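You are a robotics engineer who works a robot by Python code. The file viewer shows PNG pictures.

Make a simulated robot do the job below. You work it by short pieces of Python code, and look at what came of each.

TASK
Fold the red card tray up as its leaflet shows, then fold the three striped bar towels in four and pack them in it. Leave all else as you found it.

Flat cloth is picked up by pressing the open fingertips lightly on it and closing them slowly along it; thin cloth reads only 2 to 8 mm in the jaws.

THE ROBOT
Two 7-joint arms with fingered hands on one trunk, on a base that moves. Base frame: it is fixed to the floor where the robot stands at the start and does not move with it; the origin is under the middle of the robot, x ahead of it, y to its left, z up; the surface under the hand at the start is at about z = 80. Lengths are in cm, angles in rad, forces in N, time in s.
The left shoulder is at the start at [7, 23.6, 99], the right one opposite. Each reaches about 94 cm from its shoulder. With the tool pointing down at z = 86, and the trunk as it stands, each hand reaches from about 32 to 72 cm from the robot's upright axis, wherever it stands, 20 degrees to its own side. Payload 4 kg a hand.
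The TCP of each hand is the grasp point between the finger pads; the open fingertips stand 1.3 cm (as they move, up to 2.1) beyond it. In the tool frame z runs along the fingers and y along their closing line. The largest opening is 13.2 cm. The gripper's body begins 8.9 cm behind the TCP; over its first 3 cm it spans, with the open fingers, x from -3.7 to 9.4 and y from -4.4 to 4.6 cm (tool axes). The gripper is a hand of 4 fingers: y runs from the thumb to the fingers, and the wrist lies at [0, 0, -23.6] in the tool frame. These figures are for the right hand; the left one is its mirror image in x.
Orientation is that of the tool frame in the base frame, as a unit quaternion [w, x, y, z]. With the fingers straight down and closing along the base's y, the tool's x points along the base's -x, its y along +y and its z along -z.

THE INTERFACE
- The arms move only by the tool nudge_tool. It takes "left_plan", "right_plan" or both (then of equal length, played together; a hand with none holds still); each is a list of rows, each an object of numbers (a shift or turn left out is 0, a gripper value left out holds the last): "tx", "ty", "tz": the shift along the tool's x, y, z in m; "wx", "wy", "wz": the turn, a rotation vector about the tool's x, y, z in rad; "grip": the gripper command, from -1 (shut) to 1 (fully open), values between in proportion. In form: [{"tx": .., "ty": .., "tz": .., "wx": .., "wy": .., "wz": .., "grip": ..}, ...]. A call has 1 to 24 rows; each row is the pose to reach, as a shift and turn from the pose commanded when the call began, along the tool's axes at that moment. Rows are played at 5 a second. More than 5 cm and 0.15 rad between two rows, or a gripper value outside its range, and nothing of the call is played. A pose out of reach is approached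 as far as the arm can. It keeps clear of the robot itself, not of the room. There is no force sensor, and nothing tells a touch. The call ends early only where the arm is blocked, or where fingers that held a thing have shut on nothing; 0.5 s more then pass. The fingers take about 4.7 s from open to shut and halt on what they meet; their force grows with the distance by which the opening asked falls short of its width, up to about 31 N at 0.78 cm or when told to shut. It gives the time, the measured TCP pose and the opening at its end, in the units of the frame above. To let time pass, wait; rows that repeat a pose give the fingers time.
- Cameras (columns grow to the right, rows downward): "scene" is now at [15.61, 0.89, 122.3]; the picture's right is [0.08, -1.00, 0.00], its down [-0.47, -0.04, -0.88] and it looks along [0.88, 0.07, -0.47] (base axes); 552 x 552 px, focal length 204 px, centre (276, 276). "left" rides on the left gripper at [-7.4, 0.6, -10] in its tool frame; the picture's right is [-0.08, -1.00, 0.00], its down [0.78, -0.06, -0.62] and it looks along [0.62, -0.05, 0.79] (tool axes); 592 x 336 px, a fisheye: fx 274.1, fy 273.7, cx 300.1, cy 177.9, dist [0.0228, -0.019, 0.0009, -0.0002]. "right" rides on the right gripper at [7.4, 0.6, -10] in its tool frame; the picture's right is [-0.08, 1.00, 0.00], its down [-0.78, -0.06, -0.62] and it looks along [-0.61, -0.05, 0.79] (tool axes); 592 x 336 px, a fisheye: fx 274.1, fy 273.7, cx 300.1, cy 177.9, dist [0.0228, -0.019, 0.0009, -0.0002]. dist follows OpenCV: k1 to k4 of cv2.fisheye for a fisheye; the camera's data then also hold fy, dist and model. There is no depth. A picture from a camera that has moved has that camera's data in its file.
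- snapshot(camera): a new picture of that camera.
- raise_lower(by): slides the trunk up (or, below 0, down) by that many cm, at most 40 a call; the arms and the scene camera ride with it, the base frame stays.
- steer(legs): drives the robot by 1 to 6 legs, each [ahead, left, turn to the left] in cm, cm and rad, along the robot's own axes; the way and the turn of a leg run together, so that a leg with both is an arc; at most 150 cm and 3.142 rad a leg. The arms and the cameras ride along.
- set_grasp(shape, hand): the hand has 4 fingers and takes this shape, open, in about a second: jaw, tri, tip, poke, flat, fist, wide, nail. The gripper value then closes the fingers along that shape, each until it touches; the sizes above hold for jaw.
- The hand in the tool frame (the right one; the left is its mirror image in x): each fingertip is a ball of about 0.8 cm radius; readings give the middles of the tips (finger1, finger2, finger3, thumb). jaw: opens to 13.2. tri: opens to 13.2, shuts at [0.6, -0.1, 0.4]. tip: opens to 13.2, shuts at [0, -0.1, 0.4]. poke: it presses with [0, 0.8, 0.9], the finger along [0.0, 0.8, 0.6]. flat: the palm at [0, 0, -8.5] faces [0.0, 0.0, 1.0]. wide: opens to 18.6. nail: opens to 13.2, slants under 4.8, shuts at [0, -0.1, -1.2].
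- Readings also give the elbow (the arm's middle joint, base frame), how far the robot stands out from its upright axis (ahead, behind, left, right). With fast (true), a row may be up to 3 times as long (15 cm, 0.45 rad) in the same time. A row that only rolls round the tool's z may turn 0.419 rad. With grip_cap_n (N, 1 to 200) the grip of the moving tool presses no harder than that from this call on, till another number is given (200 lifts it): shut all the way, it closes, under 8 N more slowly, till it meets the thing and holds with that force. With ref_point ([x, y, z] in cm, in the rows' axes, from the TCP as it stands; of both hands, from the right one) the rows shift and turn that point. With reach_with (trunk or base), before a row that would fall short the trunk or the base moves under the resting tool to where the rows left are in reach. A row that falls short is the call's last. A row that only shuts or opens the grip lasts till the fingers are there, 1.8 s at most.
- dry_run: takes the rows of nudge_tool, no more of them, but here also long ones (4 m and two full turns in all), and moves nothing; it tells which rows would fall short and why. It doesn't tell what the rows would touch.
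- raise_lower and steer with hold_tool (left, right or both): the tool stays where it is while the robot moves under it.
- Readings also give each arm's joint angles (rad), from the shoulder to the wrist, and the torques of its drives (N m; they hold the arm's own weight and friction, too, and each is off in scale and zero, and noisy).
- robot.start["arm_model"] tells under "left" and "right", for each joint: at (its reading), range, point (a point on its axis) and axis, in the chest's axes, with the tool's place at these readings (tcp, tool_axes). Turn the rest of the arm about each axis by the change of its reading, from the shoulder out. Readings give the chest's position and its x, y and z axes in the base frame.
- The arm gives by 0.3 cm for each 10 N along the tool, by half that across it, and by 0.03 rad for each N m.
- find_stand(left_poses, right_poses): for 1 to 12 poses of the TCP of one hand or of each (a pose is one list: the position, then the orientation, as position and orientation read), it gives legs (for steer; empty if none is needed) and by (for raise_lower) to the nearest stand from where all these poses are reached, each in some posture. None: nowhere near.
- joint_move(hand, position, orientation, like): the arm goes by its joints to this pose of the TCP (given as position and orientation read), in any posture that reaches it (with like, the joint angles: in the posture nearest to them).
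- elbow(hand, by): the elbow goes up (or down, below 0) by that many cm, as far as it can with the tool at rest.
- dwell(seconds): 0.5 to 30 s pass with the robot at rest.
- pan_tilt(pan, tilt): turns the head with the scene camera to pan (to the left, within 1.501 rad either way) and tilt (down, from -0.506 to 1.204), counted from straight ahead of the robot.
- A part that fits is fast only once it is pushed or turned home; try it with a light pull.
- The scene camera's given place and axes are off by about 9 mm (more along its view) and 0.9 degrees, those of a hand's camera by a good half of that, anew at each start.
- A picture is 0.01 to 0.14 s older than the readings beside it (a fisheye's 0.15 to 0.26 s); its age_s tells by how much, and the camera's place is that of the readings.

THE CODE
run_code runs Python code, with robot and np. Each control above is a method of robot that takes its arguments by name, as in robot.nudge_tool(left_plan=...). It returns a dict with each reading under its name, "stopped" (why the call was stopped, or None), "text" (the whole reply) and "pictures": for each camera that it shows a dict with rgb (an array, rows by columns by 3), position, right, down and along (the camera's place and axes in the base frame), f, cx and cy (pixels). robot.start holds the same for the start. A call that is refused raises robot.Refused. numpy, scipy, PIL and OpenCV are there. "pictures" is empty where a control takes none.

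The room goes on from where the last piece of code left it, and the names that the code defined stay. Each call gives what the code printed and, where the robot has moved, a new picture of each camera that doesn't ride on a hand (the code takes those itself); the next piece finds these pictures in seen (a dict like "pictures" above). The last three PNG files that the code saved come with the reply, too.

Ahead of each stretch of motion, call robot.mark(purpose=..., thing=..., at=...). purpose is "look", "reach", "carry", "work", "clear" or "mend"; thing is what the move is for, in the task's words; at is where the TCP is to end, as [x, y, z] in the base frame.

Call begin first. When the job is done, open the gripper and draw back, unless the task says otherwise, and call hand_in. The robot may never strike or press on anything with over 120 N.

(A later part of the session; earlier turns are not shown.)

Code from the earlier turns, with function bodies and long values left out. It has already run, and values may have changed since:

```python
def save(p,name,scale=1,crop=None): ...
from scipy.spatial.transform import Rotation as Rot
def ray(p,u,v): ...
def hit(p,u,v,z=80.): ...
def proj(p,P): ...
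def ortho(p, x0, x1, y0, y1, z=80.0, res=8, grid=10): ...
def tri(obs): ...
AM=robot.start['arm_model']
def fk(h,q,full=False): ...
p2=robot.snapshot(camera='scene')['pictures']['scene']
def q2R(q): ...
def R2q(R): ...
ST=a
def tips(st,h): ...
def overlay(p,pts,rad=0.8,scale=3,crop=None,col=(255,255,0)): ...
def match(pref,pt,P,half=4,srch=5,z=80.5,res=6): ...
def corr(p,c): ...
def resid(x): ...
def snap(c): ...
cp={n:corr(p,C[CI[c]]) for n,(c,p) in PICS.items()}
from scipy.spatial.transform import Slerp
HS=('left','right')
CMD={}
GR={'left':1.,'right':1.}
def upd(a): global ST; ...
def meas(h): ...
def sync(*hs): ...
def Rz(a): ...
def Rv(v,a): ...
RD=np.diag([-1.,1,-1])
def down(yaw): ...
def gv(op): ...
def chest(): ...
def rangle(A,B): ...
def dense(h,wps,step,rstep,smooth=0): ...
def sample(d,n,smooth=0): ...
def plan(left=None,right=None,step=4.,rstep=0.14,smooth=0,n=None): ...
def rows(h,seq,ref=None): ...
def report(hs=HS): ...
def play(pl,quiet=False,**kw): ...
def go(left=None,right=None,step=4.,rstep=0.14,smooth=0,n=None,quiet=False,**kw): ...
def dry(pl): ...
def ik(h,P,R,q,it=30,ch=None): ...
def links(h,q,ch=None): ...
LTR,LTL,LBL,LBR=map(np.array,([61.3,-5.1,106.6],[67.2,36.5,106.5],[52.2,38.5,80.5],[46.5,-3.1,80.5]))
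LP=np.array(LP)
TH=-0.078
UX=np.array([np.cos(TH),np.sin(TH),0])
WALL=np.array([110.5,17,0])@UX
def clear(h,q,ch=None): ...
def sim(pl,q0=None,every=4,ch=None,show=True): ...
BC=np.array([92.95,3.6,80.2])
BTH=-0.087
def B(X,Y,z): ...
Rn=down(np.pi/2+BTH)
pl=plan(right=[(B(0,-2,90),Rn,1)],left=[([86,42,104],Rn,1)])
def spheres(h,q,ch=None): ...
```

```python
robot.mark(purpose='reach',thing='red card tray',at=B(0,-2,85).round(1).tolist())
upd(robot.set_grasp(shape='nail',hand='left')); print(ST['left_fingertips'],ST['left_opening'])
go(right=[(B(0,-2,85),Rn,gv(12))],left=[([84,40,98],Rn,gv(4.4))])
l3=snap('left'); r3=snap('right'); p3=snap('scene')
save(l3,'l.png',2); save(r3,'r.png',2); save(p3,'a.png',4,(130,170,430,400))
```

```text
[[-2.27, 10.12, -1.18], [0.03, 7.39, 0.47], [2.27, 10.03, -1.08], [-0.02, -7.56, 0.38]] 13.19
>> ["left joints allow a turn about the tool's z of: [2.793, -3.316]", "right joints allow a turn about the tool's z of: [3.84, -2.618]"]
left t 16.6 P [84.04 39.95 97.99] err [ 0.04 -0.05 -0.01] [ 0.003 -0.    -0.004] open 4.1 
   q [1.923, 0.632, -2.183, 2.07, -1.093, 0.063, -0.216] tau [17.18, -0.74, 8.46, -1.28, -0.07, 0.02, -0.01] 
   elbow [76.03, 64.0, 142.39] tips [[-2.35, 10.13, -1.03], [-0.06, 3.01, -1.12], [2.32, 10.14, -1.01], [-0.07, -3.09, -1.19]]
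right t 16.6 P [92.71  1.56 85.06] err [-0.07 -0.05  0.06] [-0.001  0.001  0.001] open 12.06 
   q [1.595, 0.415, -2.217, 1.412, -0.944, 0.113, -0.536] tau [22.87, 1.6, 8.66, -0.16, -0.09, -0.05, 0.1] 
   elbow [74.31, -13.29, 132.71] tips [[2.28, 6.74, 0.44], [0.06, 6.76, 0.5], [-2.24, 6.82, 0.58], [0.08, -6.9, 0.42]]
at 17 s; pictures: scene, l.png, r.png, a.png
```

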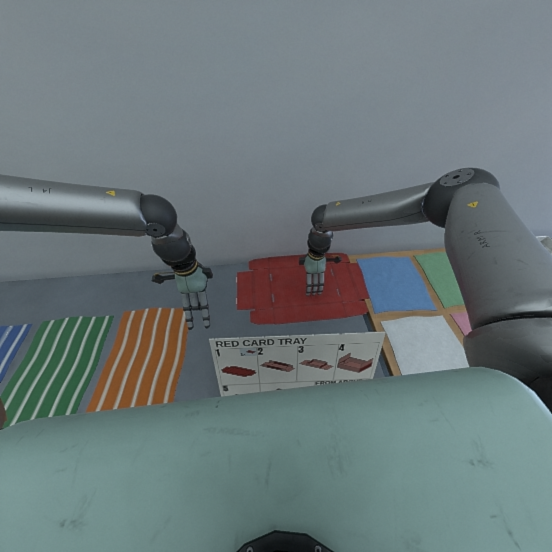

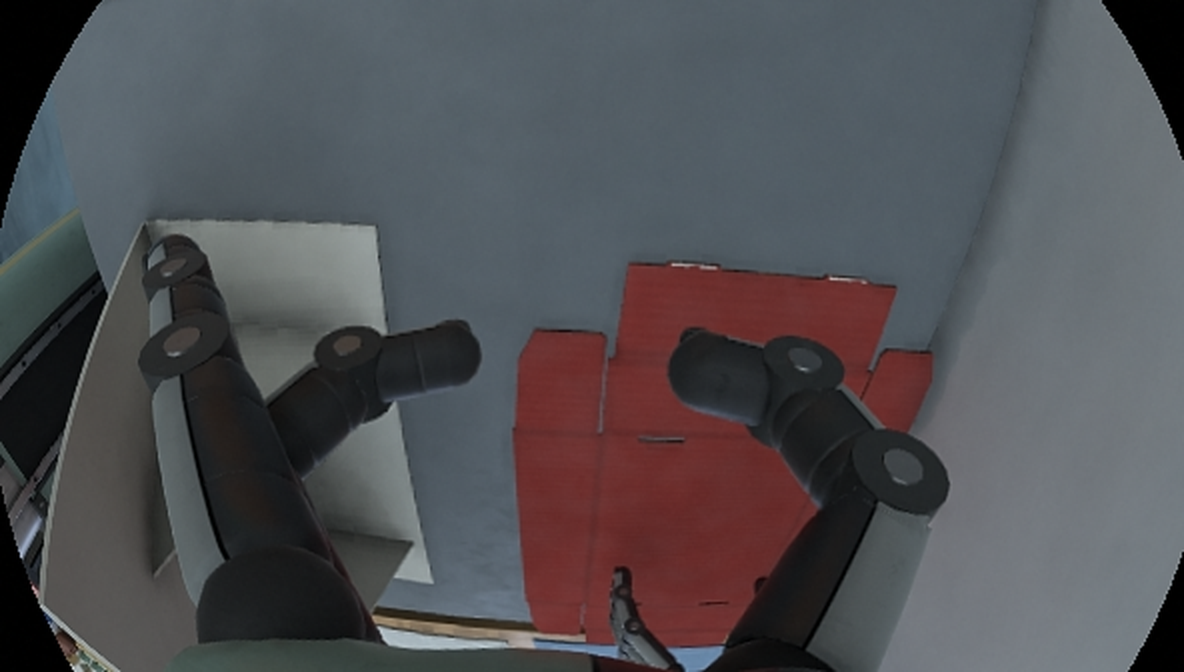

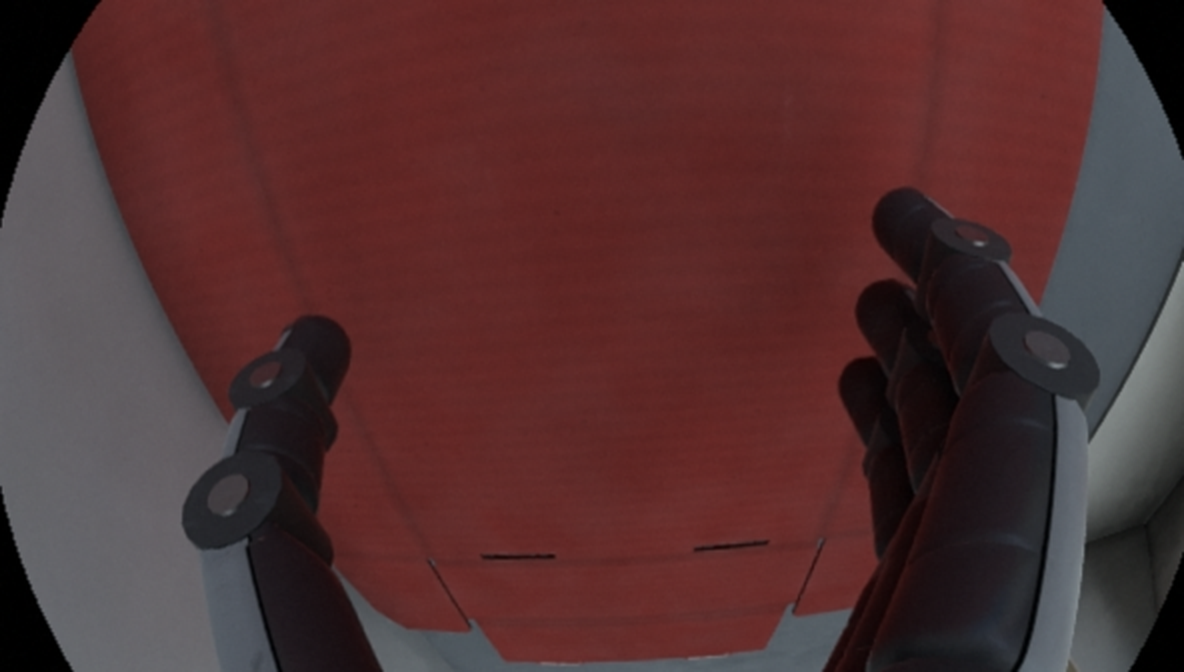

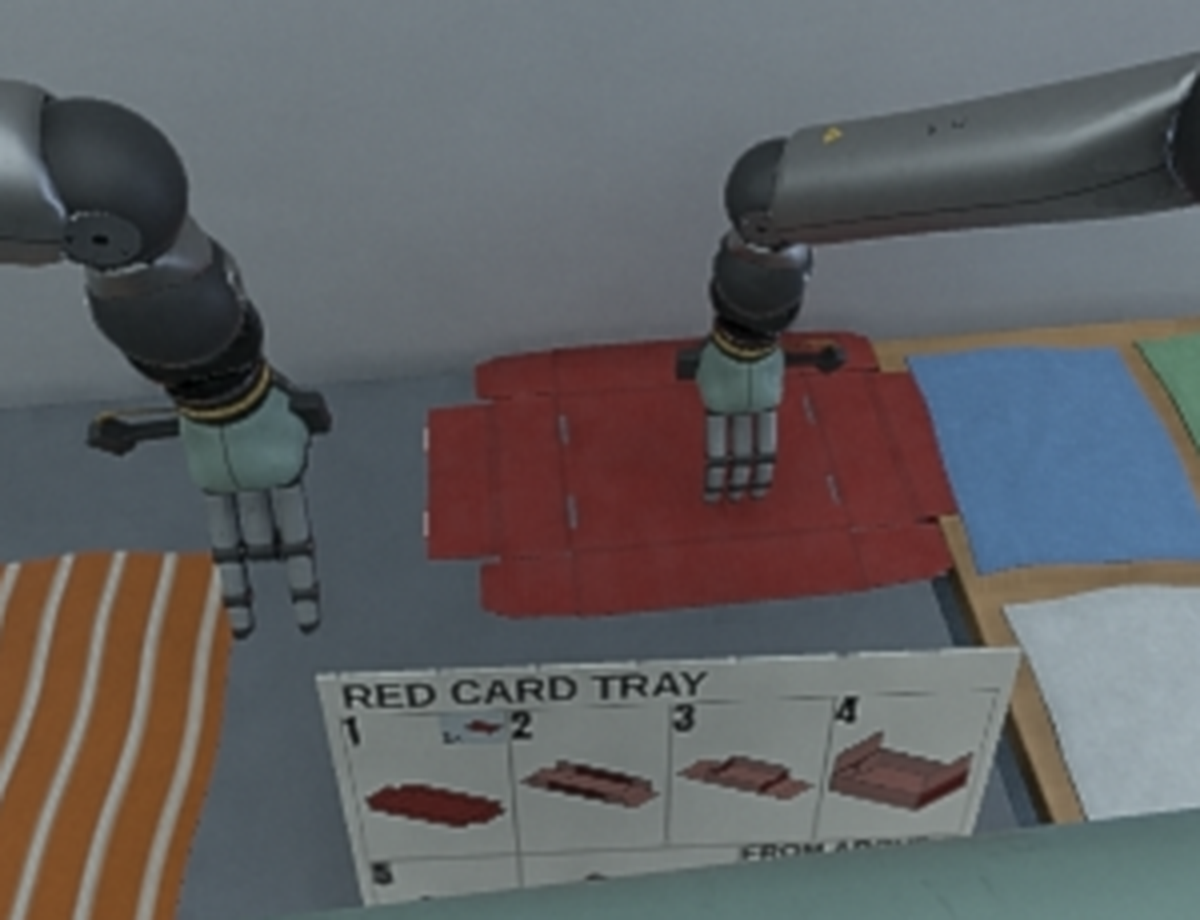

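```python
def force(h,tau0,tau=None):
    q=np.array(ST[h+'_joint angles']); c,A=chest(); p,T,pts,axs=fk(h,q,True)
    J=np.cross(axs,p-pts)/100
    d=np.array(tau if tau is not None else ST[h+'_joint torques'])-tau0
    W=np.array([1,1,1,1.5,4,4,4.])
    F=np.linalg.lstsq(J*W[:,None],-d*W,rcond=None)[0]
    return (A@F).round(1)
robot.mark(purpose='reach',thing='red card tray',at=B(0,-2,81.3).round(1).tolist())
go(right=[(B(0,-2,82.1),Rn)],step=1.5); t0=np.array(ST['right_joint torques'])
for z in (81.6,81.3,81.05):
    go(right=[(B(0,-2,z),Rn)]); F=force('right',t0); print('F',F)
    if F[2]>5 or meas('right')[0][2]-z>0.2: break
r4=snap('right'); save(r4,'r.png',2)
```

```text
>> ["right joints allow a turn about the tool's z of: [4.014, -2.618]"]
right t 17.4 P [92.73  1.61 82.12] err [-0.05  0.    0.02] [-0.001  0.004  0.001] open 12.06 
   q [1.532, 0.389, -2.227, 1.346, -0.908, 0.103, -0.559] tau [23.47, 1.74, 8.46, -0.19, 0.04, -0.11, 0.07] 
   elbow [74.51, -12.5, 130.72] tips [[2.28, 6.74, 0.44], [0.06, 6.76, 0.5], [-2.24, 6.82, 0.58], [0.08, -6.9, 0.42]]
>> ["right joints allow a turn about the tool's z of: [4.014, -2.618]"]
right t 18.1 P [92.72  1.57 81.72] err [-0.06 -0.04  0.12] [-0.001  0.001  0.001] open 12.06 
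   q [1.524, 0.387, -2.229, 1.339, -0.901, 0.099, -0.562] tau [22.34, 0.78, 8.47, -0.51, 0.09, -0.06, 0.13] 
   elbow [74.49, -12.5, 130.4] tips [[2.28, 6.74, 0.44], [0.06, 6.76, 0.5], [-2.24, 6.82, 0.58], [0.08, -6.9, 0.42]]
F [-0.2 -0.4  2. ]
>> ["right joints allow a turn about the tool's z of: [4.014, -2.618]"]
right t 18.5 P [92.73  1.56 81.65] err [-0.05 -0.05  0.35] [ 0.     0.003 -0.001] open 12.02 
   q [1.522, 0.386, -2.229, 1.332, -0.899, 0.103, -0.565] tau [20.65, 0.69, 7.18, -0.61, 0.02, -0.06, 0.01] 
   elbow [74.51, -12.4, 130.32] tips [[2.28, 6.74, 0.44], [0.06, 6.76, 0.5], [-2.3, 6.86, 0.48], [0.08, -6.9, 0.42]]
F [-0.2 -0.   5.6]
at 19 s; pictures: scene, r.png
```

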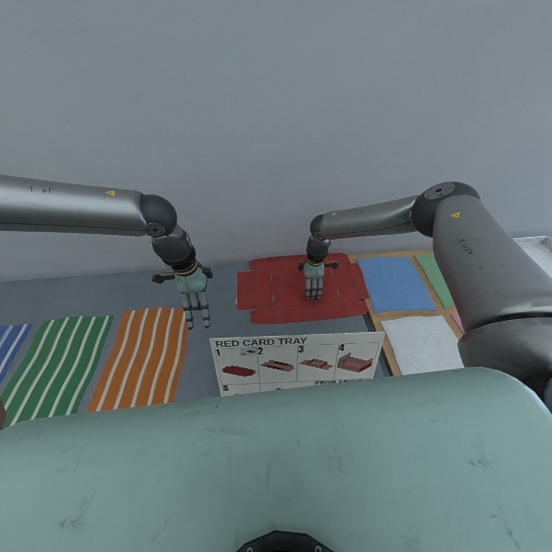

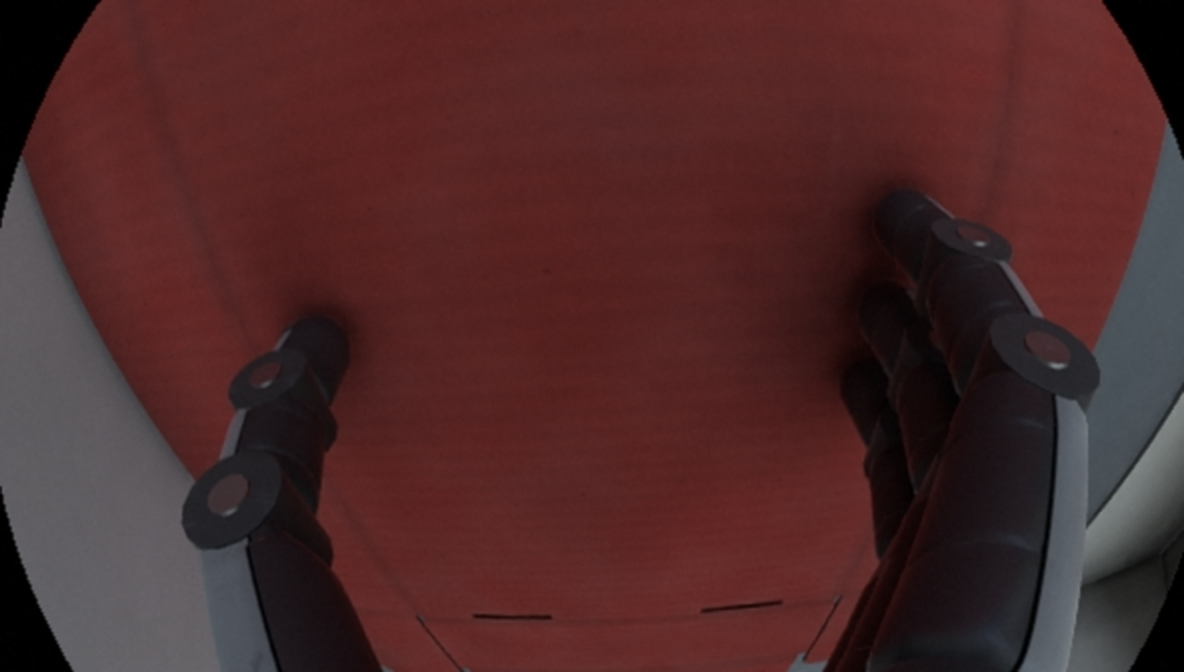

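```python
def play(pl,quiet=False,**kw):
    N=len(next(iter(pl.values()))); k=int(np.ceil(N/24)); b=np.linspace(0,N,k+1).round().astype(int)
    for i,j in zip(b[:-1],b[1:]):
        a=upd(robot.nudge_tool(**{h+'_plan':rows(h,s[i:j]) for h,s in pl.items()},**kw))
        for h,s in pl.items(): CMD[h]=(s[j-1][0].copy(),s[j-1][1].copy()); GR[h]=s[j-1][2]
        extra=[x for x in a['text'].split('\n') if not any(x.startswith(y) for y in ('t:','left_','right_','trunk travel','robot x','stands out','chest ','head pan','left joints allow','right joints allow'))]
        if extra: print('>>',extra)
        if a['stopped']:
            print('STOPPED',a['stopped']); report(pl.keys()); return False
    if not quiet: report(pl.keys())
    return True
robot.mark(purpose='work',thing='red card tray',at=B(-1,3,81.3).round(1).tolist())
go(right=[(B(-0.8,3,81.35),Rn)],step=0.8); print(force('right',t0))
p4=snap('scene'); l4=snap('left')
save(ortho(p4,62,116,-52,56,z=80.2,res=10,grid=5),'a.png'); save(l4,'l.png',2)
```

```text
right t 20.2 P [92.36  6.43 81.67] err [-0.05 -0.23  0.32] [-0.003  0.006  0.001] open 11.98 
   q [1.501, 0.3, -2.189, 1.323, -0.937, 0.082, -0.492] tau [20.35, 0.22, 8.46, 0.64, 0.67, -0.01, 0.2] 
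   elbow [75.49, -9.48, 129.68] tips [[2.3, 6.67, 0.46], [0.02, 6.68, 0.55], [-2.33, 6.79, 0.52], [0.08, -6.9, 0.42]]
[-0.5 -2.3  6.4]
at 20 s; pictures: scene, a.png, l.png
```

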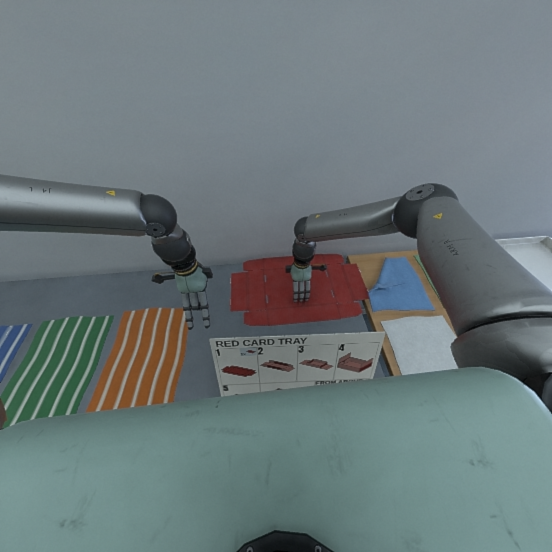

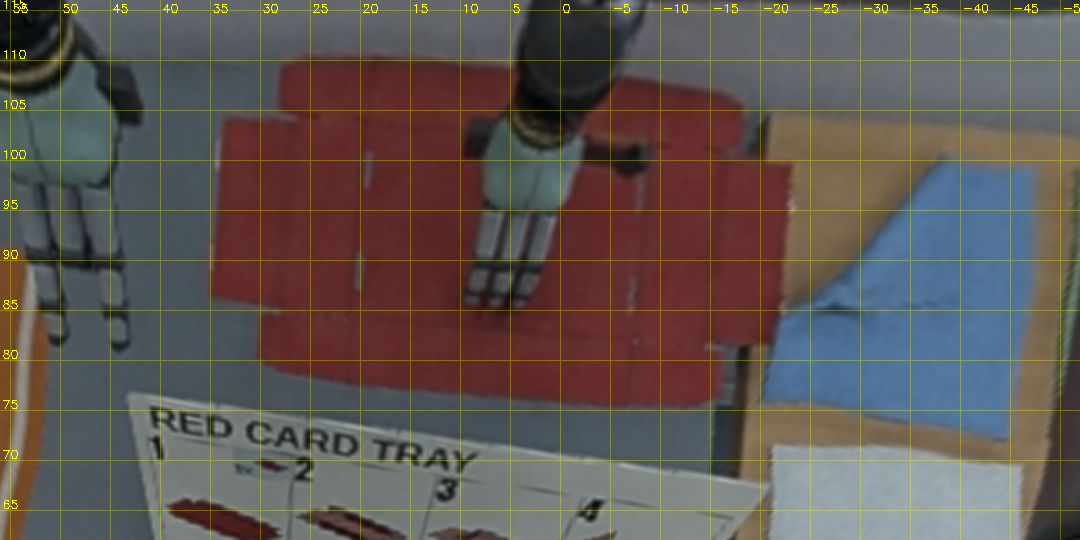

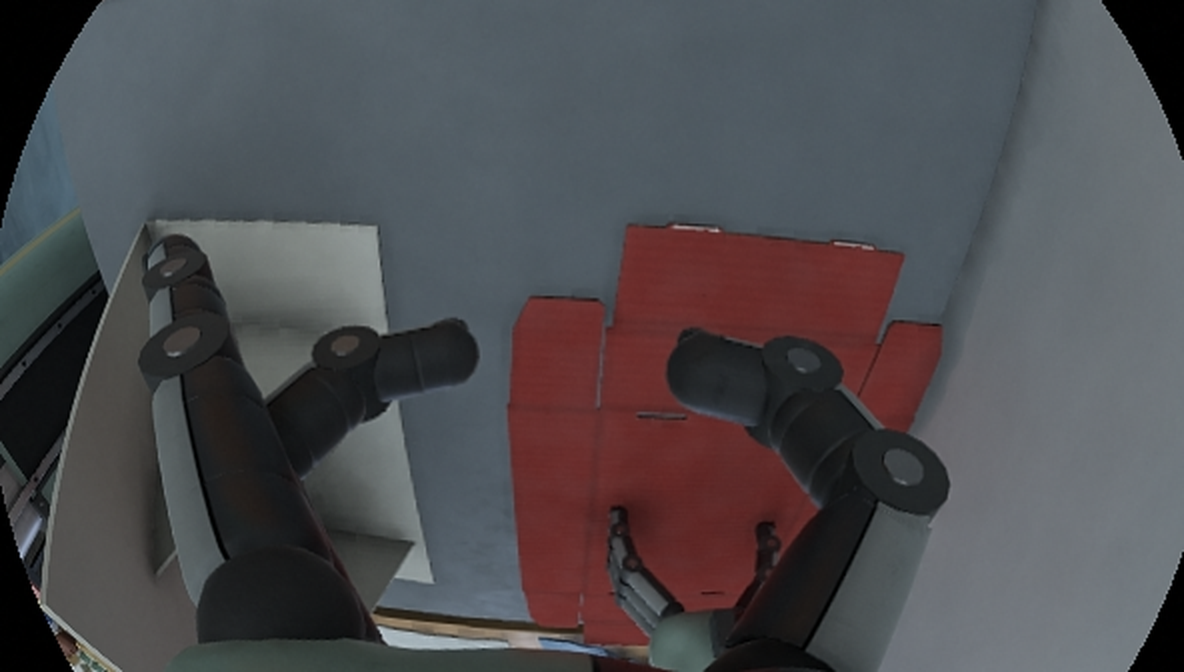

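```python
def avg(c,n=6):
    ps=[snap(c) for _ in range(n)]; q=dict(ps[-1]); q['rgb']=np.mean([p['rgb'].astype(np.float32) for p in ps],0).round().astype(np.uint8); return q
def bright(im,g=1.6):
    im=im['rgb'] if isinstance(im,dict) else im
    return np.clip(255*(im/255.)**(1/g)*1.1,0,255).astype(np.uint8)
p5=snap('scene'); print(np.abs(p5['rgb'].astype(int)-p4['rgb']).mean())
save(p5,'a.png',10,(335,240,445,330)); save(p2,'b.png',10,(335,240,445,330)); save(snap('left'),'l.png',6,(200,270,380,336))
```

```text
0.8115340352166912
at 20 s; pictures: a.png, b.png, l.png
```

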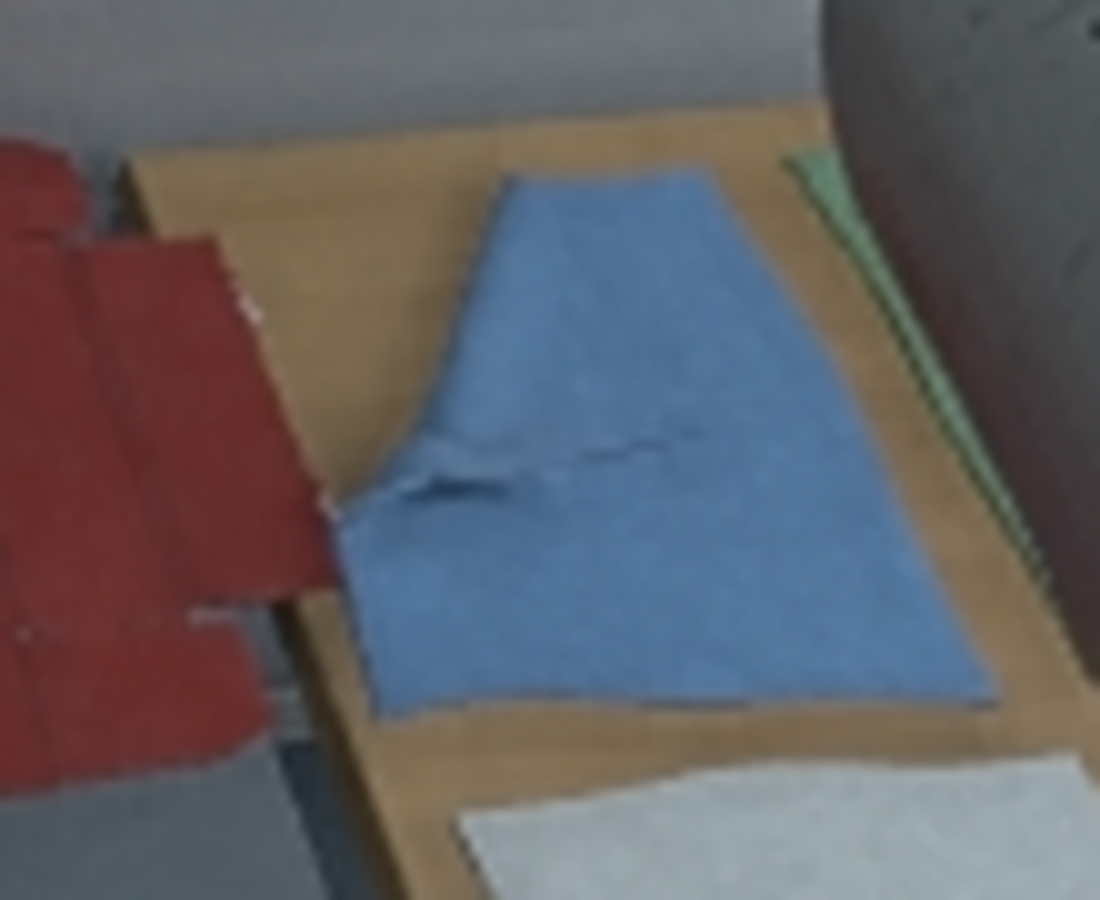

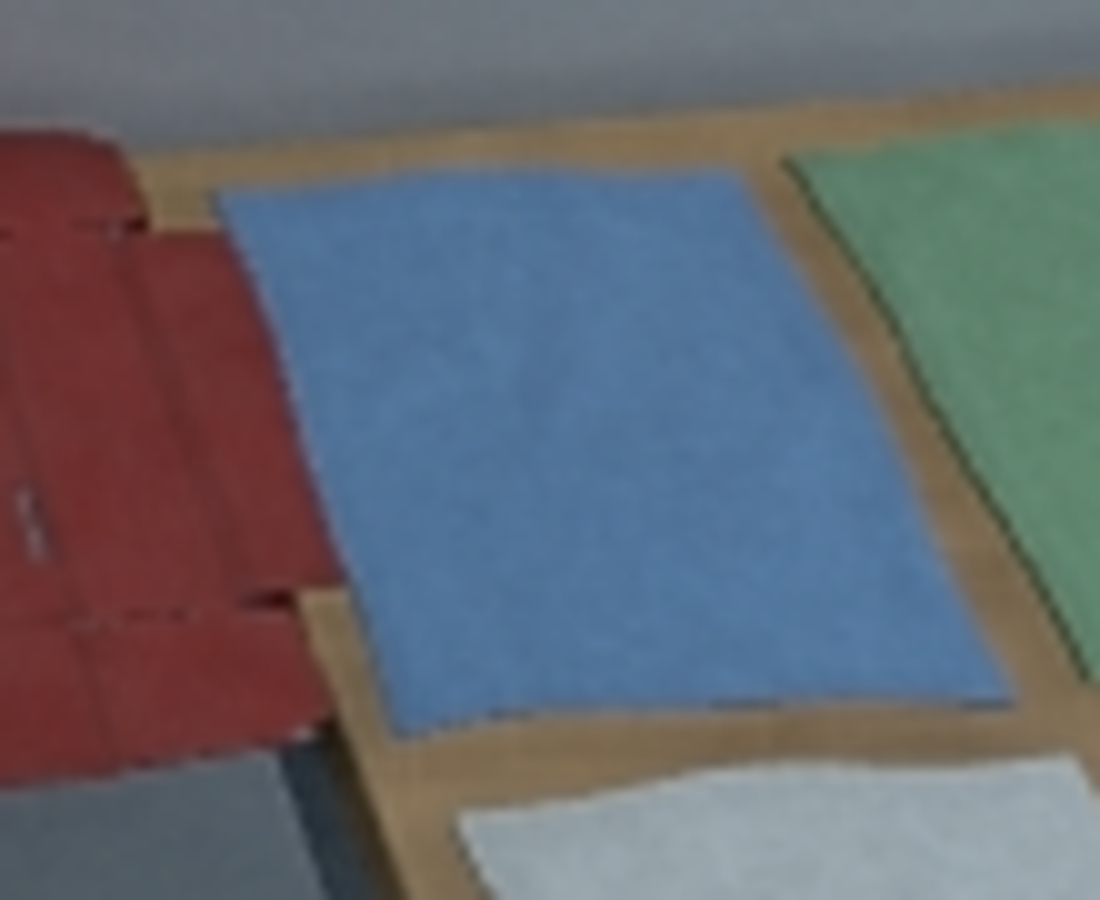

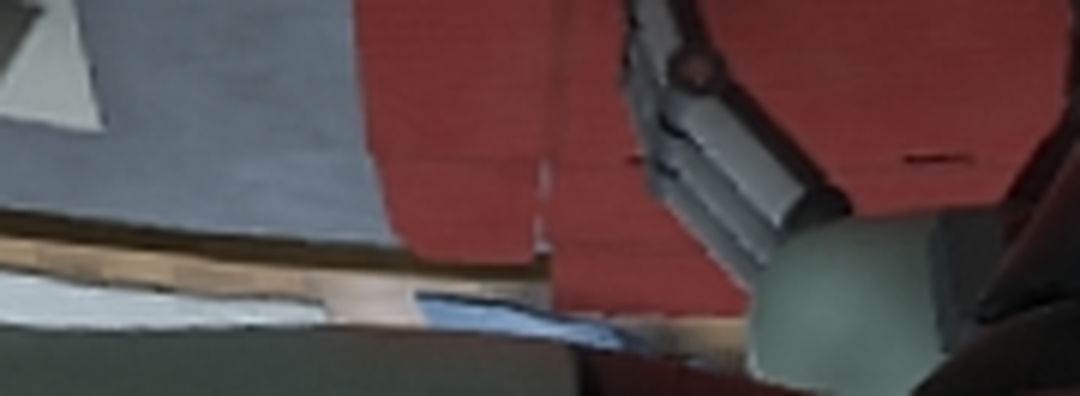

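```python
robot.mark(purpose='work',thing='red card tray',at=B(-1.3,6,81.35).round(1).tolist())
go(right=[(B(-1.3,6,81.35),Rn)],step=0.7); print(force('right',t0))
p4=snap('scene'); l4=snap('left')
save(ortho(p4,62,116,-52,56,z=80.2,res=10,grid=5),'a.png')
```

```text
right t 21.7 P [92.2   9.54 81.7 ] err [ 0.02 -0.15  0.35] [-0.001  0.004  0.001] open 12.07 
   q [1.487, 0.243, -2.164, 1.307, -0.958, 0.072, -0.452] tau [19.03, -0.19, 8.27, 0.65, 0.64, 0.13, 0.12] 
   elbow [76.0, -7.6, 129.19] tips [[2.36, 6.75, 0.52], [0.01, 6.79, 0.48], [-2.33, 6.79, 0.52], [0.08, -6.9, 0.42]]
[ 0.  -2.6  8.2]
at 22 s; pictures: scene, a.png
```

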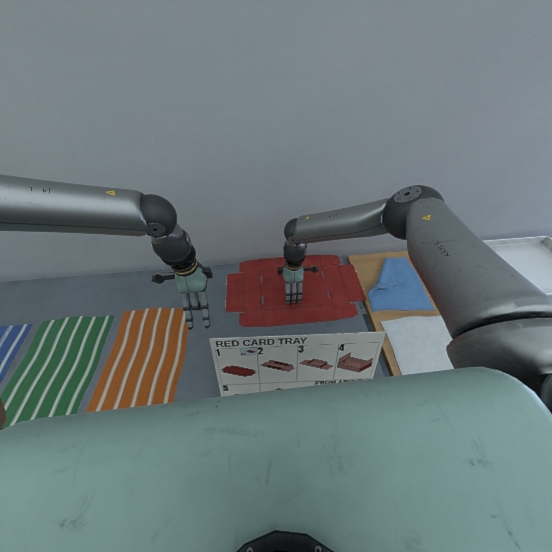

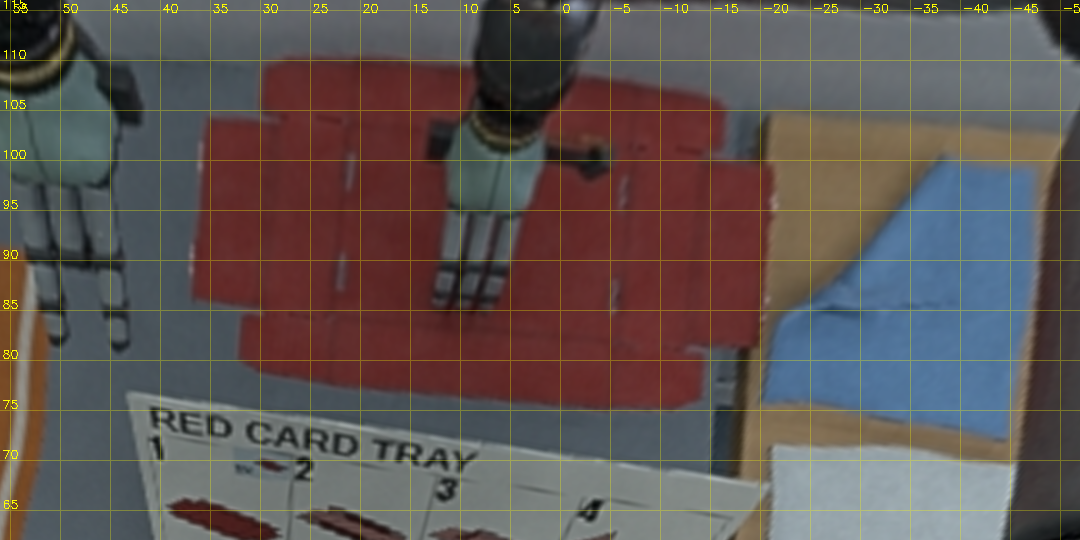

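```python
save(bright(ortho(l4,72,112,5,45,z=80.2,res=26,grid=5),1.4),'a.png')
save(bright(l4,1.8),'l.png',6,(120,130,280,230))
save(bright(l4,1.8),'b.png',6,(320,130,480,260))
```

```text
at 22 s; pictures: a.png, l.png, b.png
```

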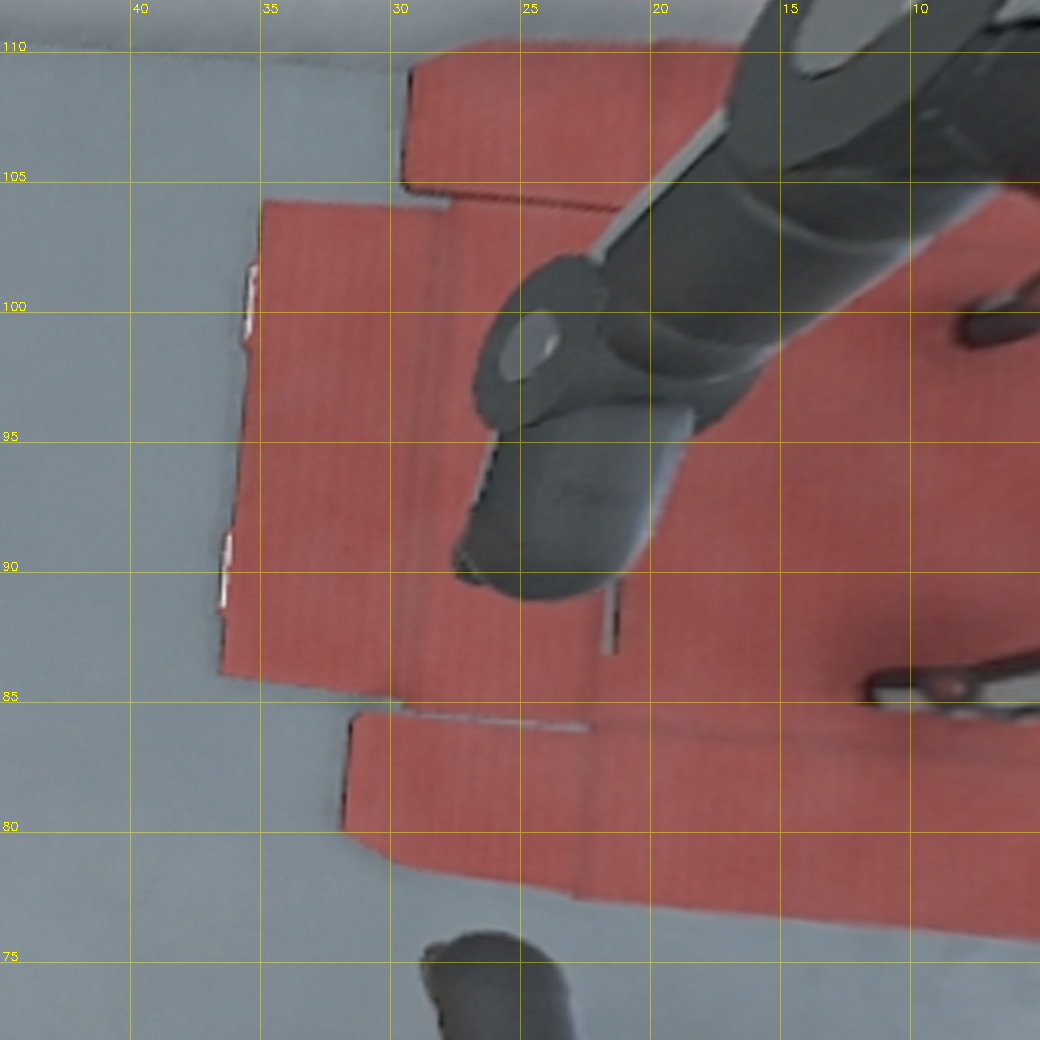

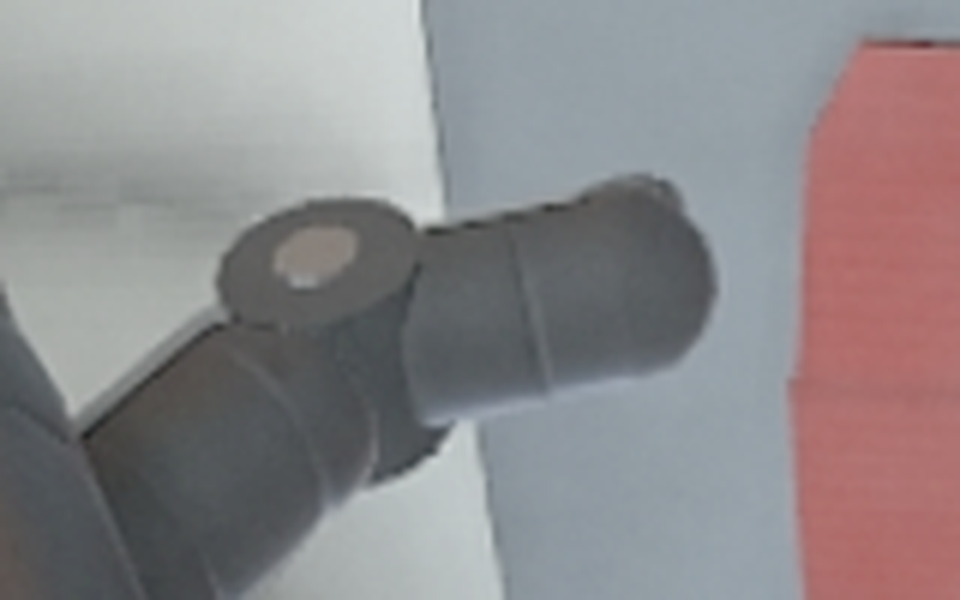

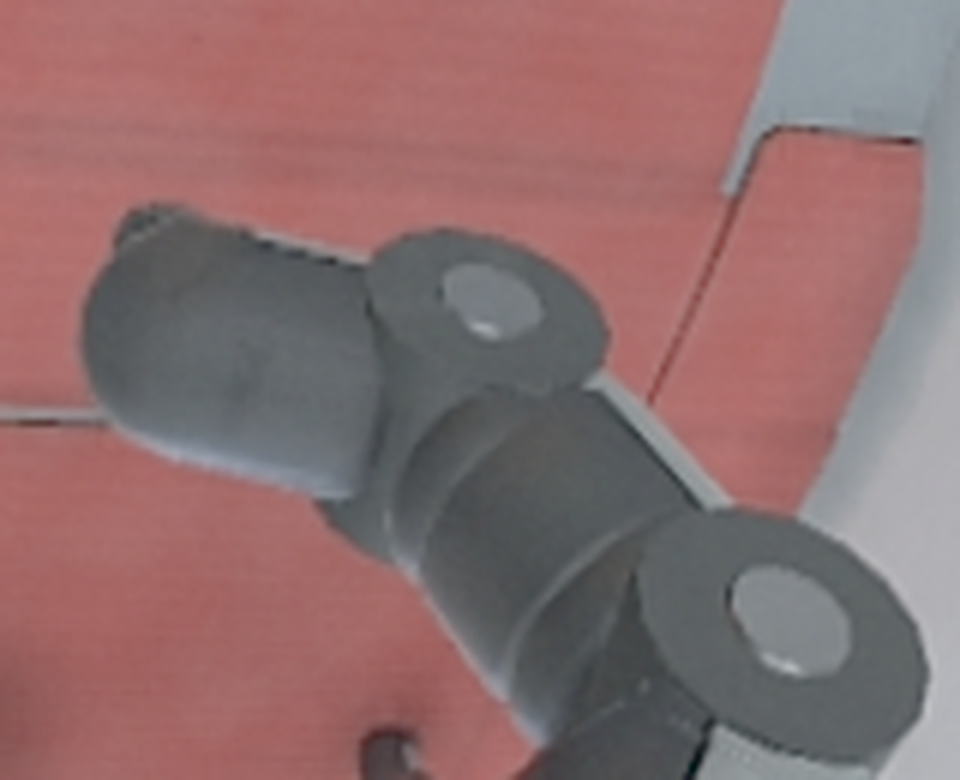

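```python
BC=np.array([92.5,7.5,80.2]); BTH=-0.092
HW,HL,WH=9.8,14.25,6.65
def tilt(R,a): return R@Rv([1,0,0],a)   # a<0: thumb side lower
Rn=down(np.pi/2-0.087)
RL=tilt(down(np.radians(258)+BTH),-np.radians(4))
TT=np.array([0,-3.1,-1.19])
print('thumb vs finger z',(RL@TT)[2],(RL@[0,3,-1.12])[2])
def at(tip,R,loc=TT): return np.array(tip)-R@loc
Rmid=down(np.radians(175)+BTH)
pl=plan(left=[([84,33,93],Rmid),(at(B(-HW-WH-1.4,11,83),RL),RL)],
        right=[(CMD['right'][0]+[0,0,1.3],Rn,None,0.5),(B(0,-5,82.6),Rn,None,1),(B(0,-5,81.35),Rn,None,0.3)],rstep=0.14)
q=sim(pl,every=6)
sv=dict(CMD); CMD['left']=pl['left'][-1][:2]; CMD['right']=pl['right'][-1][:2]
pl2=plan(left=[(at(B(-HW-WH-1.4,11,81),RL),RL),(at(B(-HW-4,11,86),RL),RL),(at(B(-HW+1.5,11,85),RL),RL)],step=2)
sim(pl2,q0=q,every=3); CMD.update(sv); dry(pl)
```

```text
thumb vs finger z 0.9708561512024024 1.3265411575233792
5 left [ 1.78  0.54 -2.09  1.98 -1.12  0.01  0.66] e0.000 elbow [ 78.  61. 139.] clr [ 9.6 22.9 22.4]
5 right [ 1.51  0.28 -2.17  1.33 -0.96  0.08 -0.46] e0.000 elbow [ 76.  -9. 130.] clr [18.5 12.8  9.8]
11 left [ 1.63  0.42 -2.    1.89 -1.15 -0.08  1.53] e0.000 elbow [ 80.  57. 134.] clr [ 6.9 22.8 18.7]
11 right [ 1.52  0.36 -2.19  1.36 -0.94  0.08 -0.52] e0.000 elbow [ 75. -11. 130.] clr [18.8 12.6  9.8]
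17 left [ 1.4   0.22 -1.93  1.74 -1.18 -0.27  2.43] e0.000 elbow [ 81.  50. 127.] clr [ 8.4 25.  12.4]
17 right [ 1.51  0.38 -2.2   1.35 -0.92  0.08 -0.55] e0.000 elbow [ 75. -12. 130.] clr [18.7 12.5  9.1]
20 left [ 1.29  0.11 -1.9   1.62 -1.2  -0.36  2.84] e0.000 elbow [ 80.  46. 123.] clr [ 7.7 26.1  9.2]
20 right [ 1.5   0.38 -2.21  1.34 -0.91  0.08 -0.55] e0.000 elbow [ 75. -12. 130.] clr [18.4 12.5  8.5]
rows 21 min leaflet/wall/table {'left': [5.9, 22.4, 9.2], 'right': [17.9, 12.5, 8.5]} arm-arm 10.8 ikerr 0.000
2 left [ 1.31  0.11 -1.89  1.57 -1.2  -0.33  2.8 ] e0.000 elbow [ 80.  46. 124.] clr [ 9.7 24.4  9.7]
5 left [ 1.36  0.1  -1.86  1.47 -1.21 -0.25  2.72] e0.000 elbow [ 80.  46. 125.] clr [13.8 20.9 11.8]
7 left [ 1.36  0.06 -1.87  1.32 -1.18 -0.19  2.61] e0.000 elbow [ 80.  44. 125.] clr [16.4 18.  11.2]
rows 8 min leaflet/wall/table {'left': [8.0, 18.0, 7.4]} arm-arm 3.4 ikerr 0.000
every row is in reach
left fingertips at the last pose, as now bent (base frame): [[87.6, 13.9, 83.8], [81.5, 18.2, 83.4], [89.0, 18.3, 83.8], [75.7, 20.1, 83.0]]
right fingertips at the last pose, as now bent (base frame): [[84.9, 0.8, 80.9], [85.1, 3.1, 80.9], [85.3, 5.4, 80.9], [98.9, 1.9, 81.0]]
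at 22 s; pictures: scene
```

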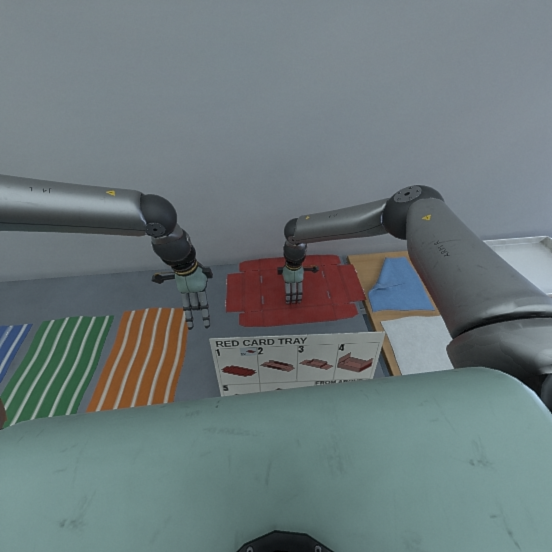

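```python
RL=tilt(down(np.radians(254)+BTH),-np.radians(4))
tg=at(B(-HW-WH-1.4,11.5,82.3),RL)
robot.mark(purpose='reach',thing='red card tray, near long wall',at=tg.round(1).tolist())
go(left=[([84,33,93],Rmid),(tg,RL)],
   right=[(CMD['right'][0]+[0,0,1.3],Rn,None,0.5),(B(0,-5,82.6),Rn,None,1),(B(0,-5,81.35),Rn,None,0.3)],rstep=0.14)
l5=snap('left'); r5=snap('right'); p5=snap('scene')
save(bright(l5,1.5),'l.png',2); save(bright(r5,1.5),'r.png',2); save(bright(ortho(l5,68,100,-5,35,z=80.2,res=24,grid=5),1.4),'a.png')
```

```text
left t 26.5 P [78.74 19.34 81.35] err [-0.   -0.1   0.02] [ 0.003 -0.006  0.002] open 4.1 
   q [1.279, 0.115, -1.911, 1.62, -1.187, -0.38, 2.77] tau [17.89, -0.84, 8.89, 0.96, 0.24, -0.11, -0.08] 
   elbow [79.3, 46.29, 123.0] tips [[-2.35, 10.13, -1.03], [-0.06, 3.01, -1.12], [2.32, 10.14, -1.01], [-0.07, -3.09, -1.19]]
right t 26.5 P [92.04  2.45 81.65] err [-0.   -0.07  0.3 ] [0.    0.003 0.001] open 12.02 
   q [1.518, 0.38, -2.222, 1.36, -0.904, 0.082, -0.539] tau [20.28, 1.6, 6.99, -0.23, 0.14, -0.05, 0.03] 
   elbow [74.61, -12.31, 130.3] tips [[2.3, 6.86, 0.51], [0.01, 6.83, 0.46], [-2.32, 6.91, 0.41], [0.08, -6.9, 0.42]]
at 27 s; pictures: scene, l.png, r.png, a.png
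```

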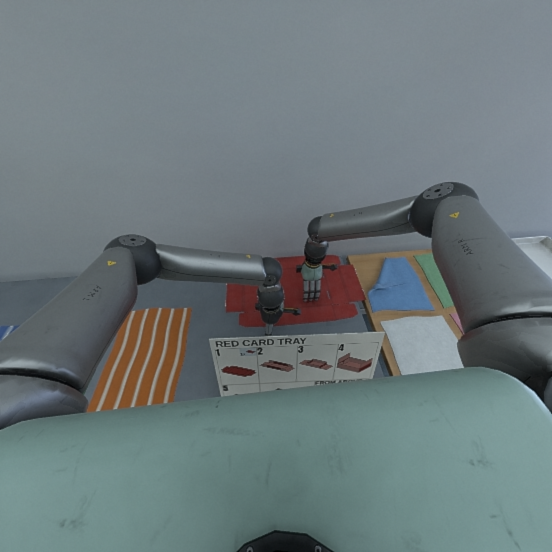

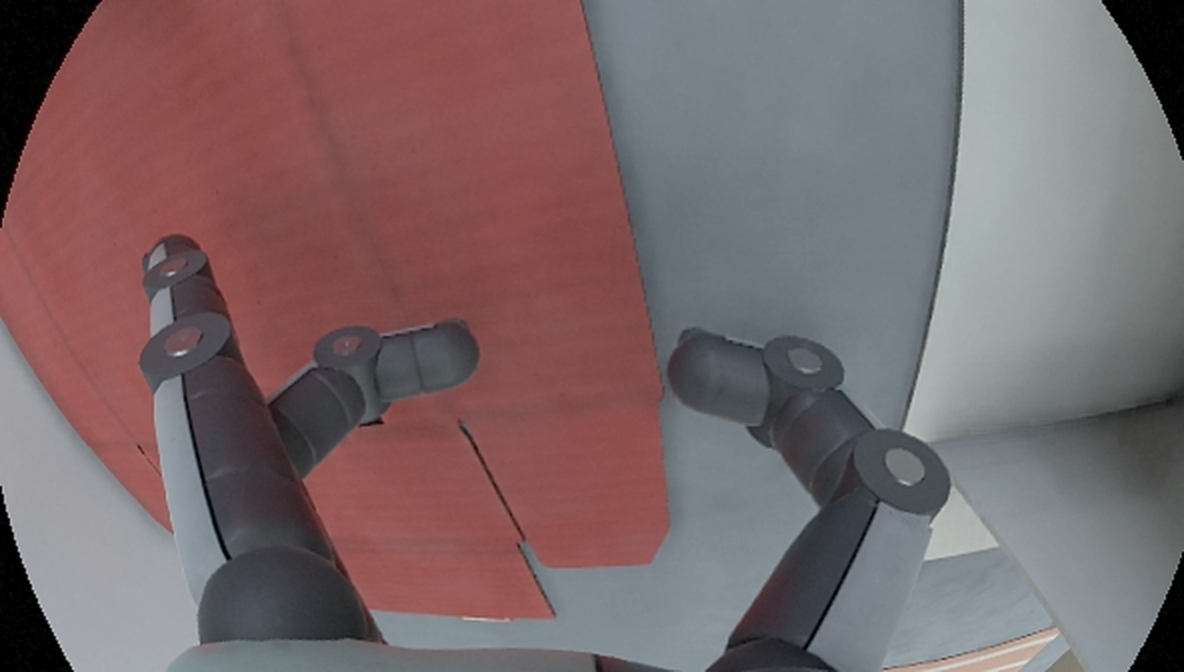

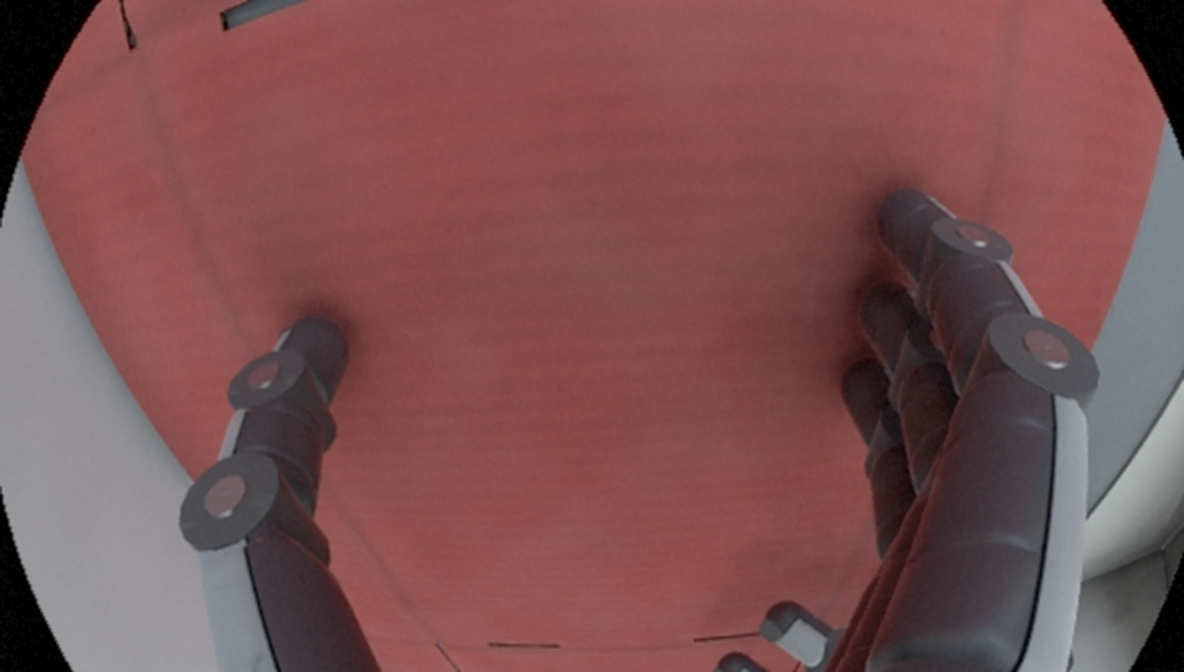

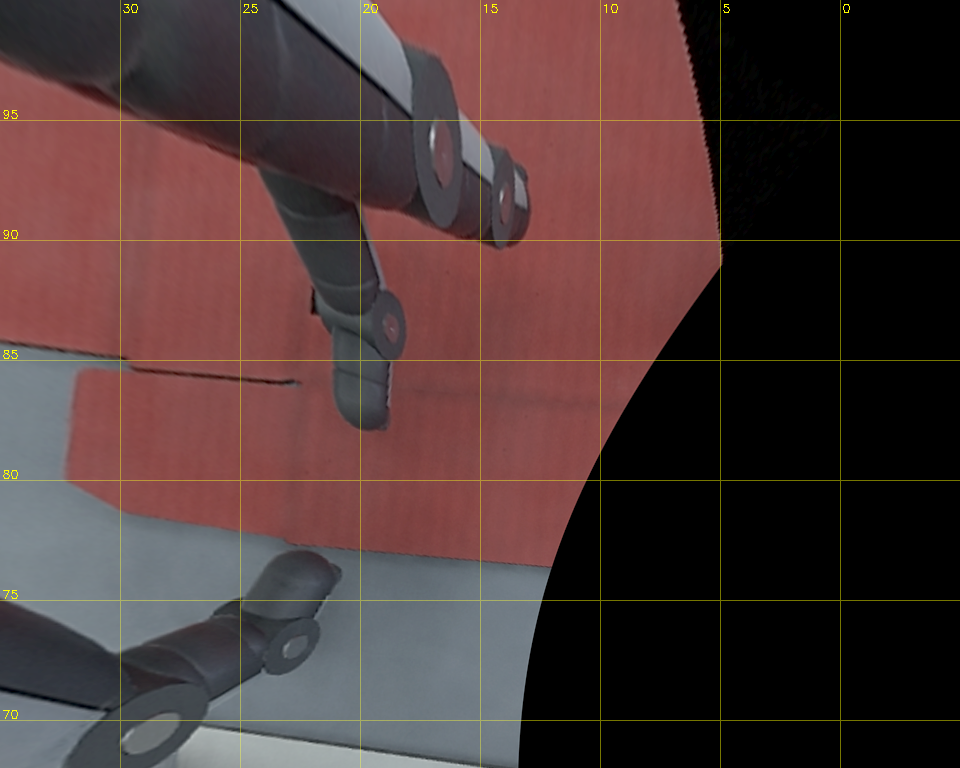

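```python
robot.mark(purpose='reach',thing='red card tray, near long wall',at=at(B(-HW-WH-1.3,11.5,81),RL).round(1).tolist())
t0l=None
for z in (81.45,81.15,80.9,80.7):
    tg=at(B(-HW-WH-1.3,11.5,z),RL); go(left=[(tg,RL)],step=0.8)
    if t0l is None: t0l=np.array(ST['left_joint torques'])
    F=force('left',t0l); e=meas('left')[0][2]-tg[2]; print(z,'F',F,'thumb',tips(ST,'left')[3].round(2))
    if F[2]>3 or e>0.15: break
l5=snap('left'); save(bright(l5,1.5),'l.png',5,(180,110,420,260))
```

```text
left t 27.3 P [78.86 19.32 80.56] err [ 0.02 -0.11  0.08] [ 0.003 -0.006 -0.   ] open 4.1 
   q [1.265, 0.112, -1.918, 1.599, -1.171, -0.387, 2.749] tau [17.09, -1.52, 9.05, 0.89, 0.16, -0.15, -0.03] 
   elbow [79.09, 46.21, 122.5] tips [[-2.35, 10.13, -1.03], [-0.06, 3.01, -1.12], [2.32, 10.14, -1.01], [-0.07, -3.09, -1.19]]
81.45 F [0. 0. 0.] thumb [75.88 20.4  81.52]
left t 28.0 P [78.82 19.37 80.25] err [-0.02 -0.06  0.07] [ 0.003 -0.006 -0.   ] open 4.1 
   q [1.26, 0.112, -1.922, 1.592, -1.164, -0.391, 2.744] tau [17.32, -1.47, 8.93, 0.5, 0.24, -0.16, -0.07] 
   elbow [79.0, 46.21, 122.3] tips [[-2.35, 10.13, -1.03], [-0.06, 3.01, -1.12], [2.32, 10.14, -1.01], [-0.07, -3.09, -1.19]]
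81.15 F [-0.4  0.2  0.7] thumb [75.84 20.45 81.21]
left t 28.5 P [78.8  19.35 79.96] err [-0.04 -0.08  0.03] [ 0.003 -0.006 -0.   ] open 4.1 
   q [1.255, 0.11, -1.925, 1.585, -1.161, -0.393, 2.738] tau [17.3, -1.45, 8.95, 0.67, 0.19, -0.12, -0.03] 
   elbow [79.01, 46.21, 122.11] tips [[-2.35, 10.13, -1.03], [-0.06, 3.01, -1.12], [2.32, 10.14, -1.01], [-0.07, -3.09, -1.19]]
80.9 F [-0.2  0.   0.2] thumb [75.82 20.43 80.92]
left t 29.2 P [78.88 19.39 79.79] err [ 0.04 -0.04  0.06] [ 0.003 -0.006 -0.   ] open 4.1 
   q [1.253, 0.11, -1.927, 1.58, -1.155, -0.393, 2.731] tau [17.5, -1.47, 8.9, 0.88, 0.15, -0.07, -0.02] 
   elbow [79.0, 46.2, 122.0] tips [[-2.35, 10.13, -1.03], [-0.06, 3.01, -1.12], [2.32, 10.14, -1.01], [-0.07, -3.09, -1.19]]
80.7 F [ 0.1 -0.1 -0.5] thumb [75.9  20.47 80.75]
at 29 s; pictures: scene, l.png
```

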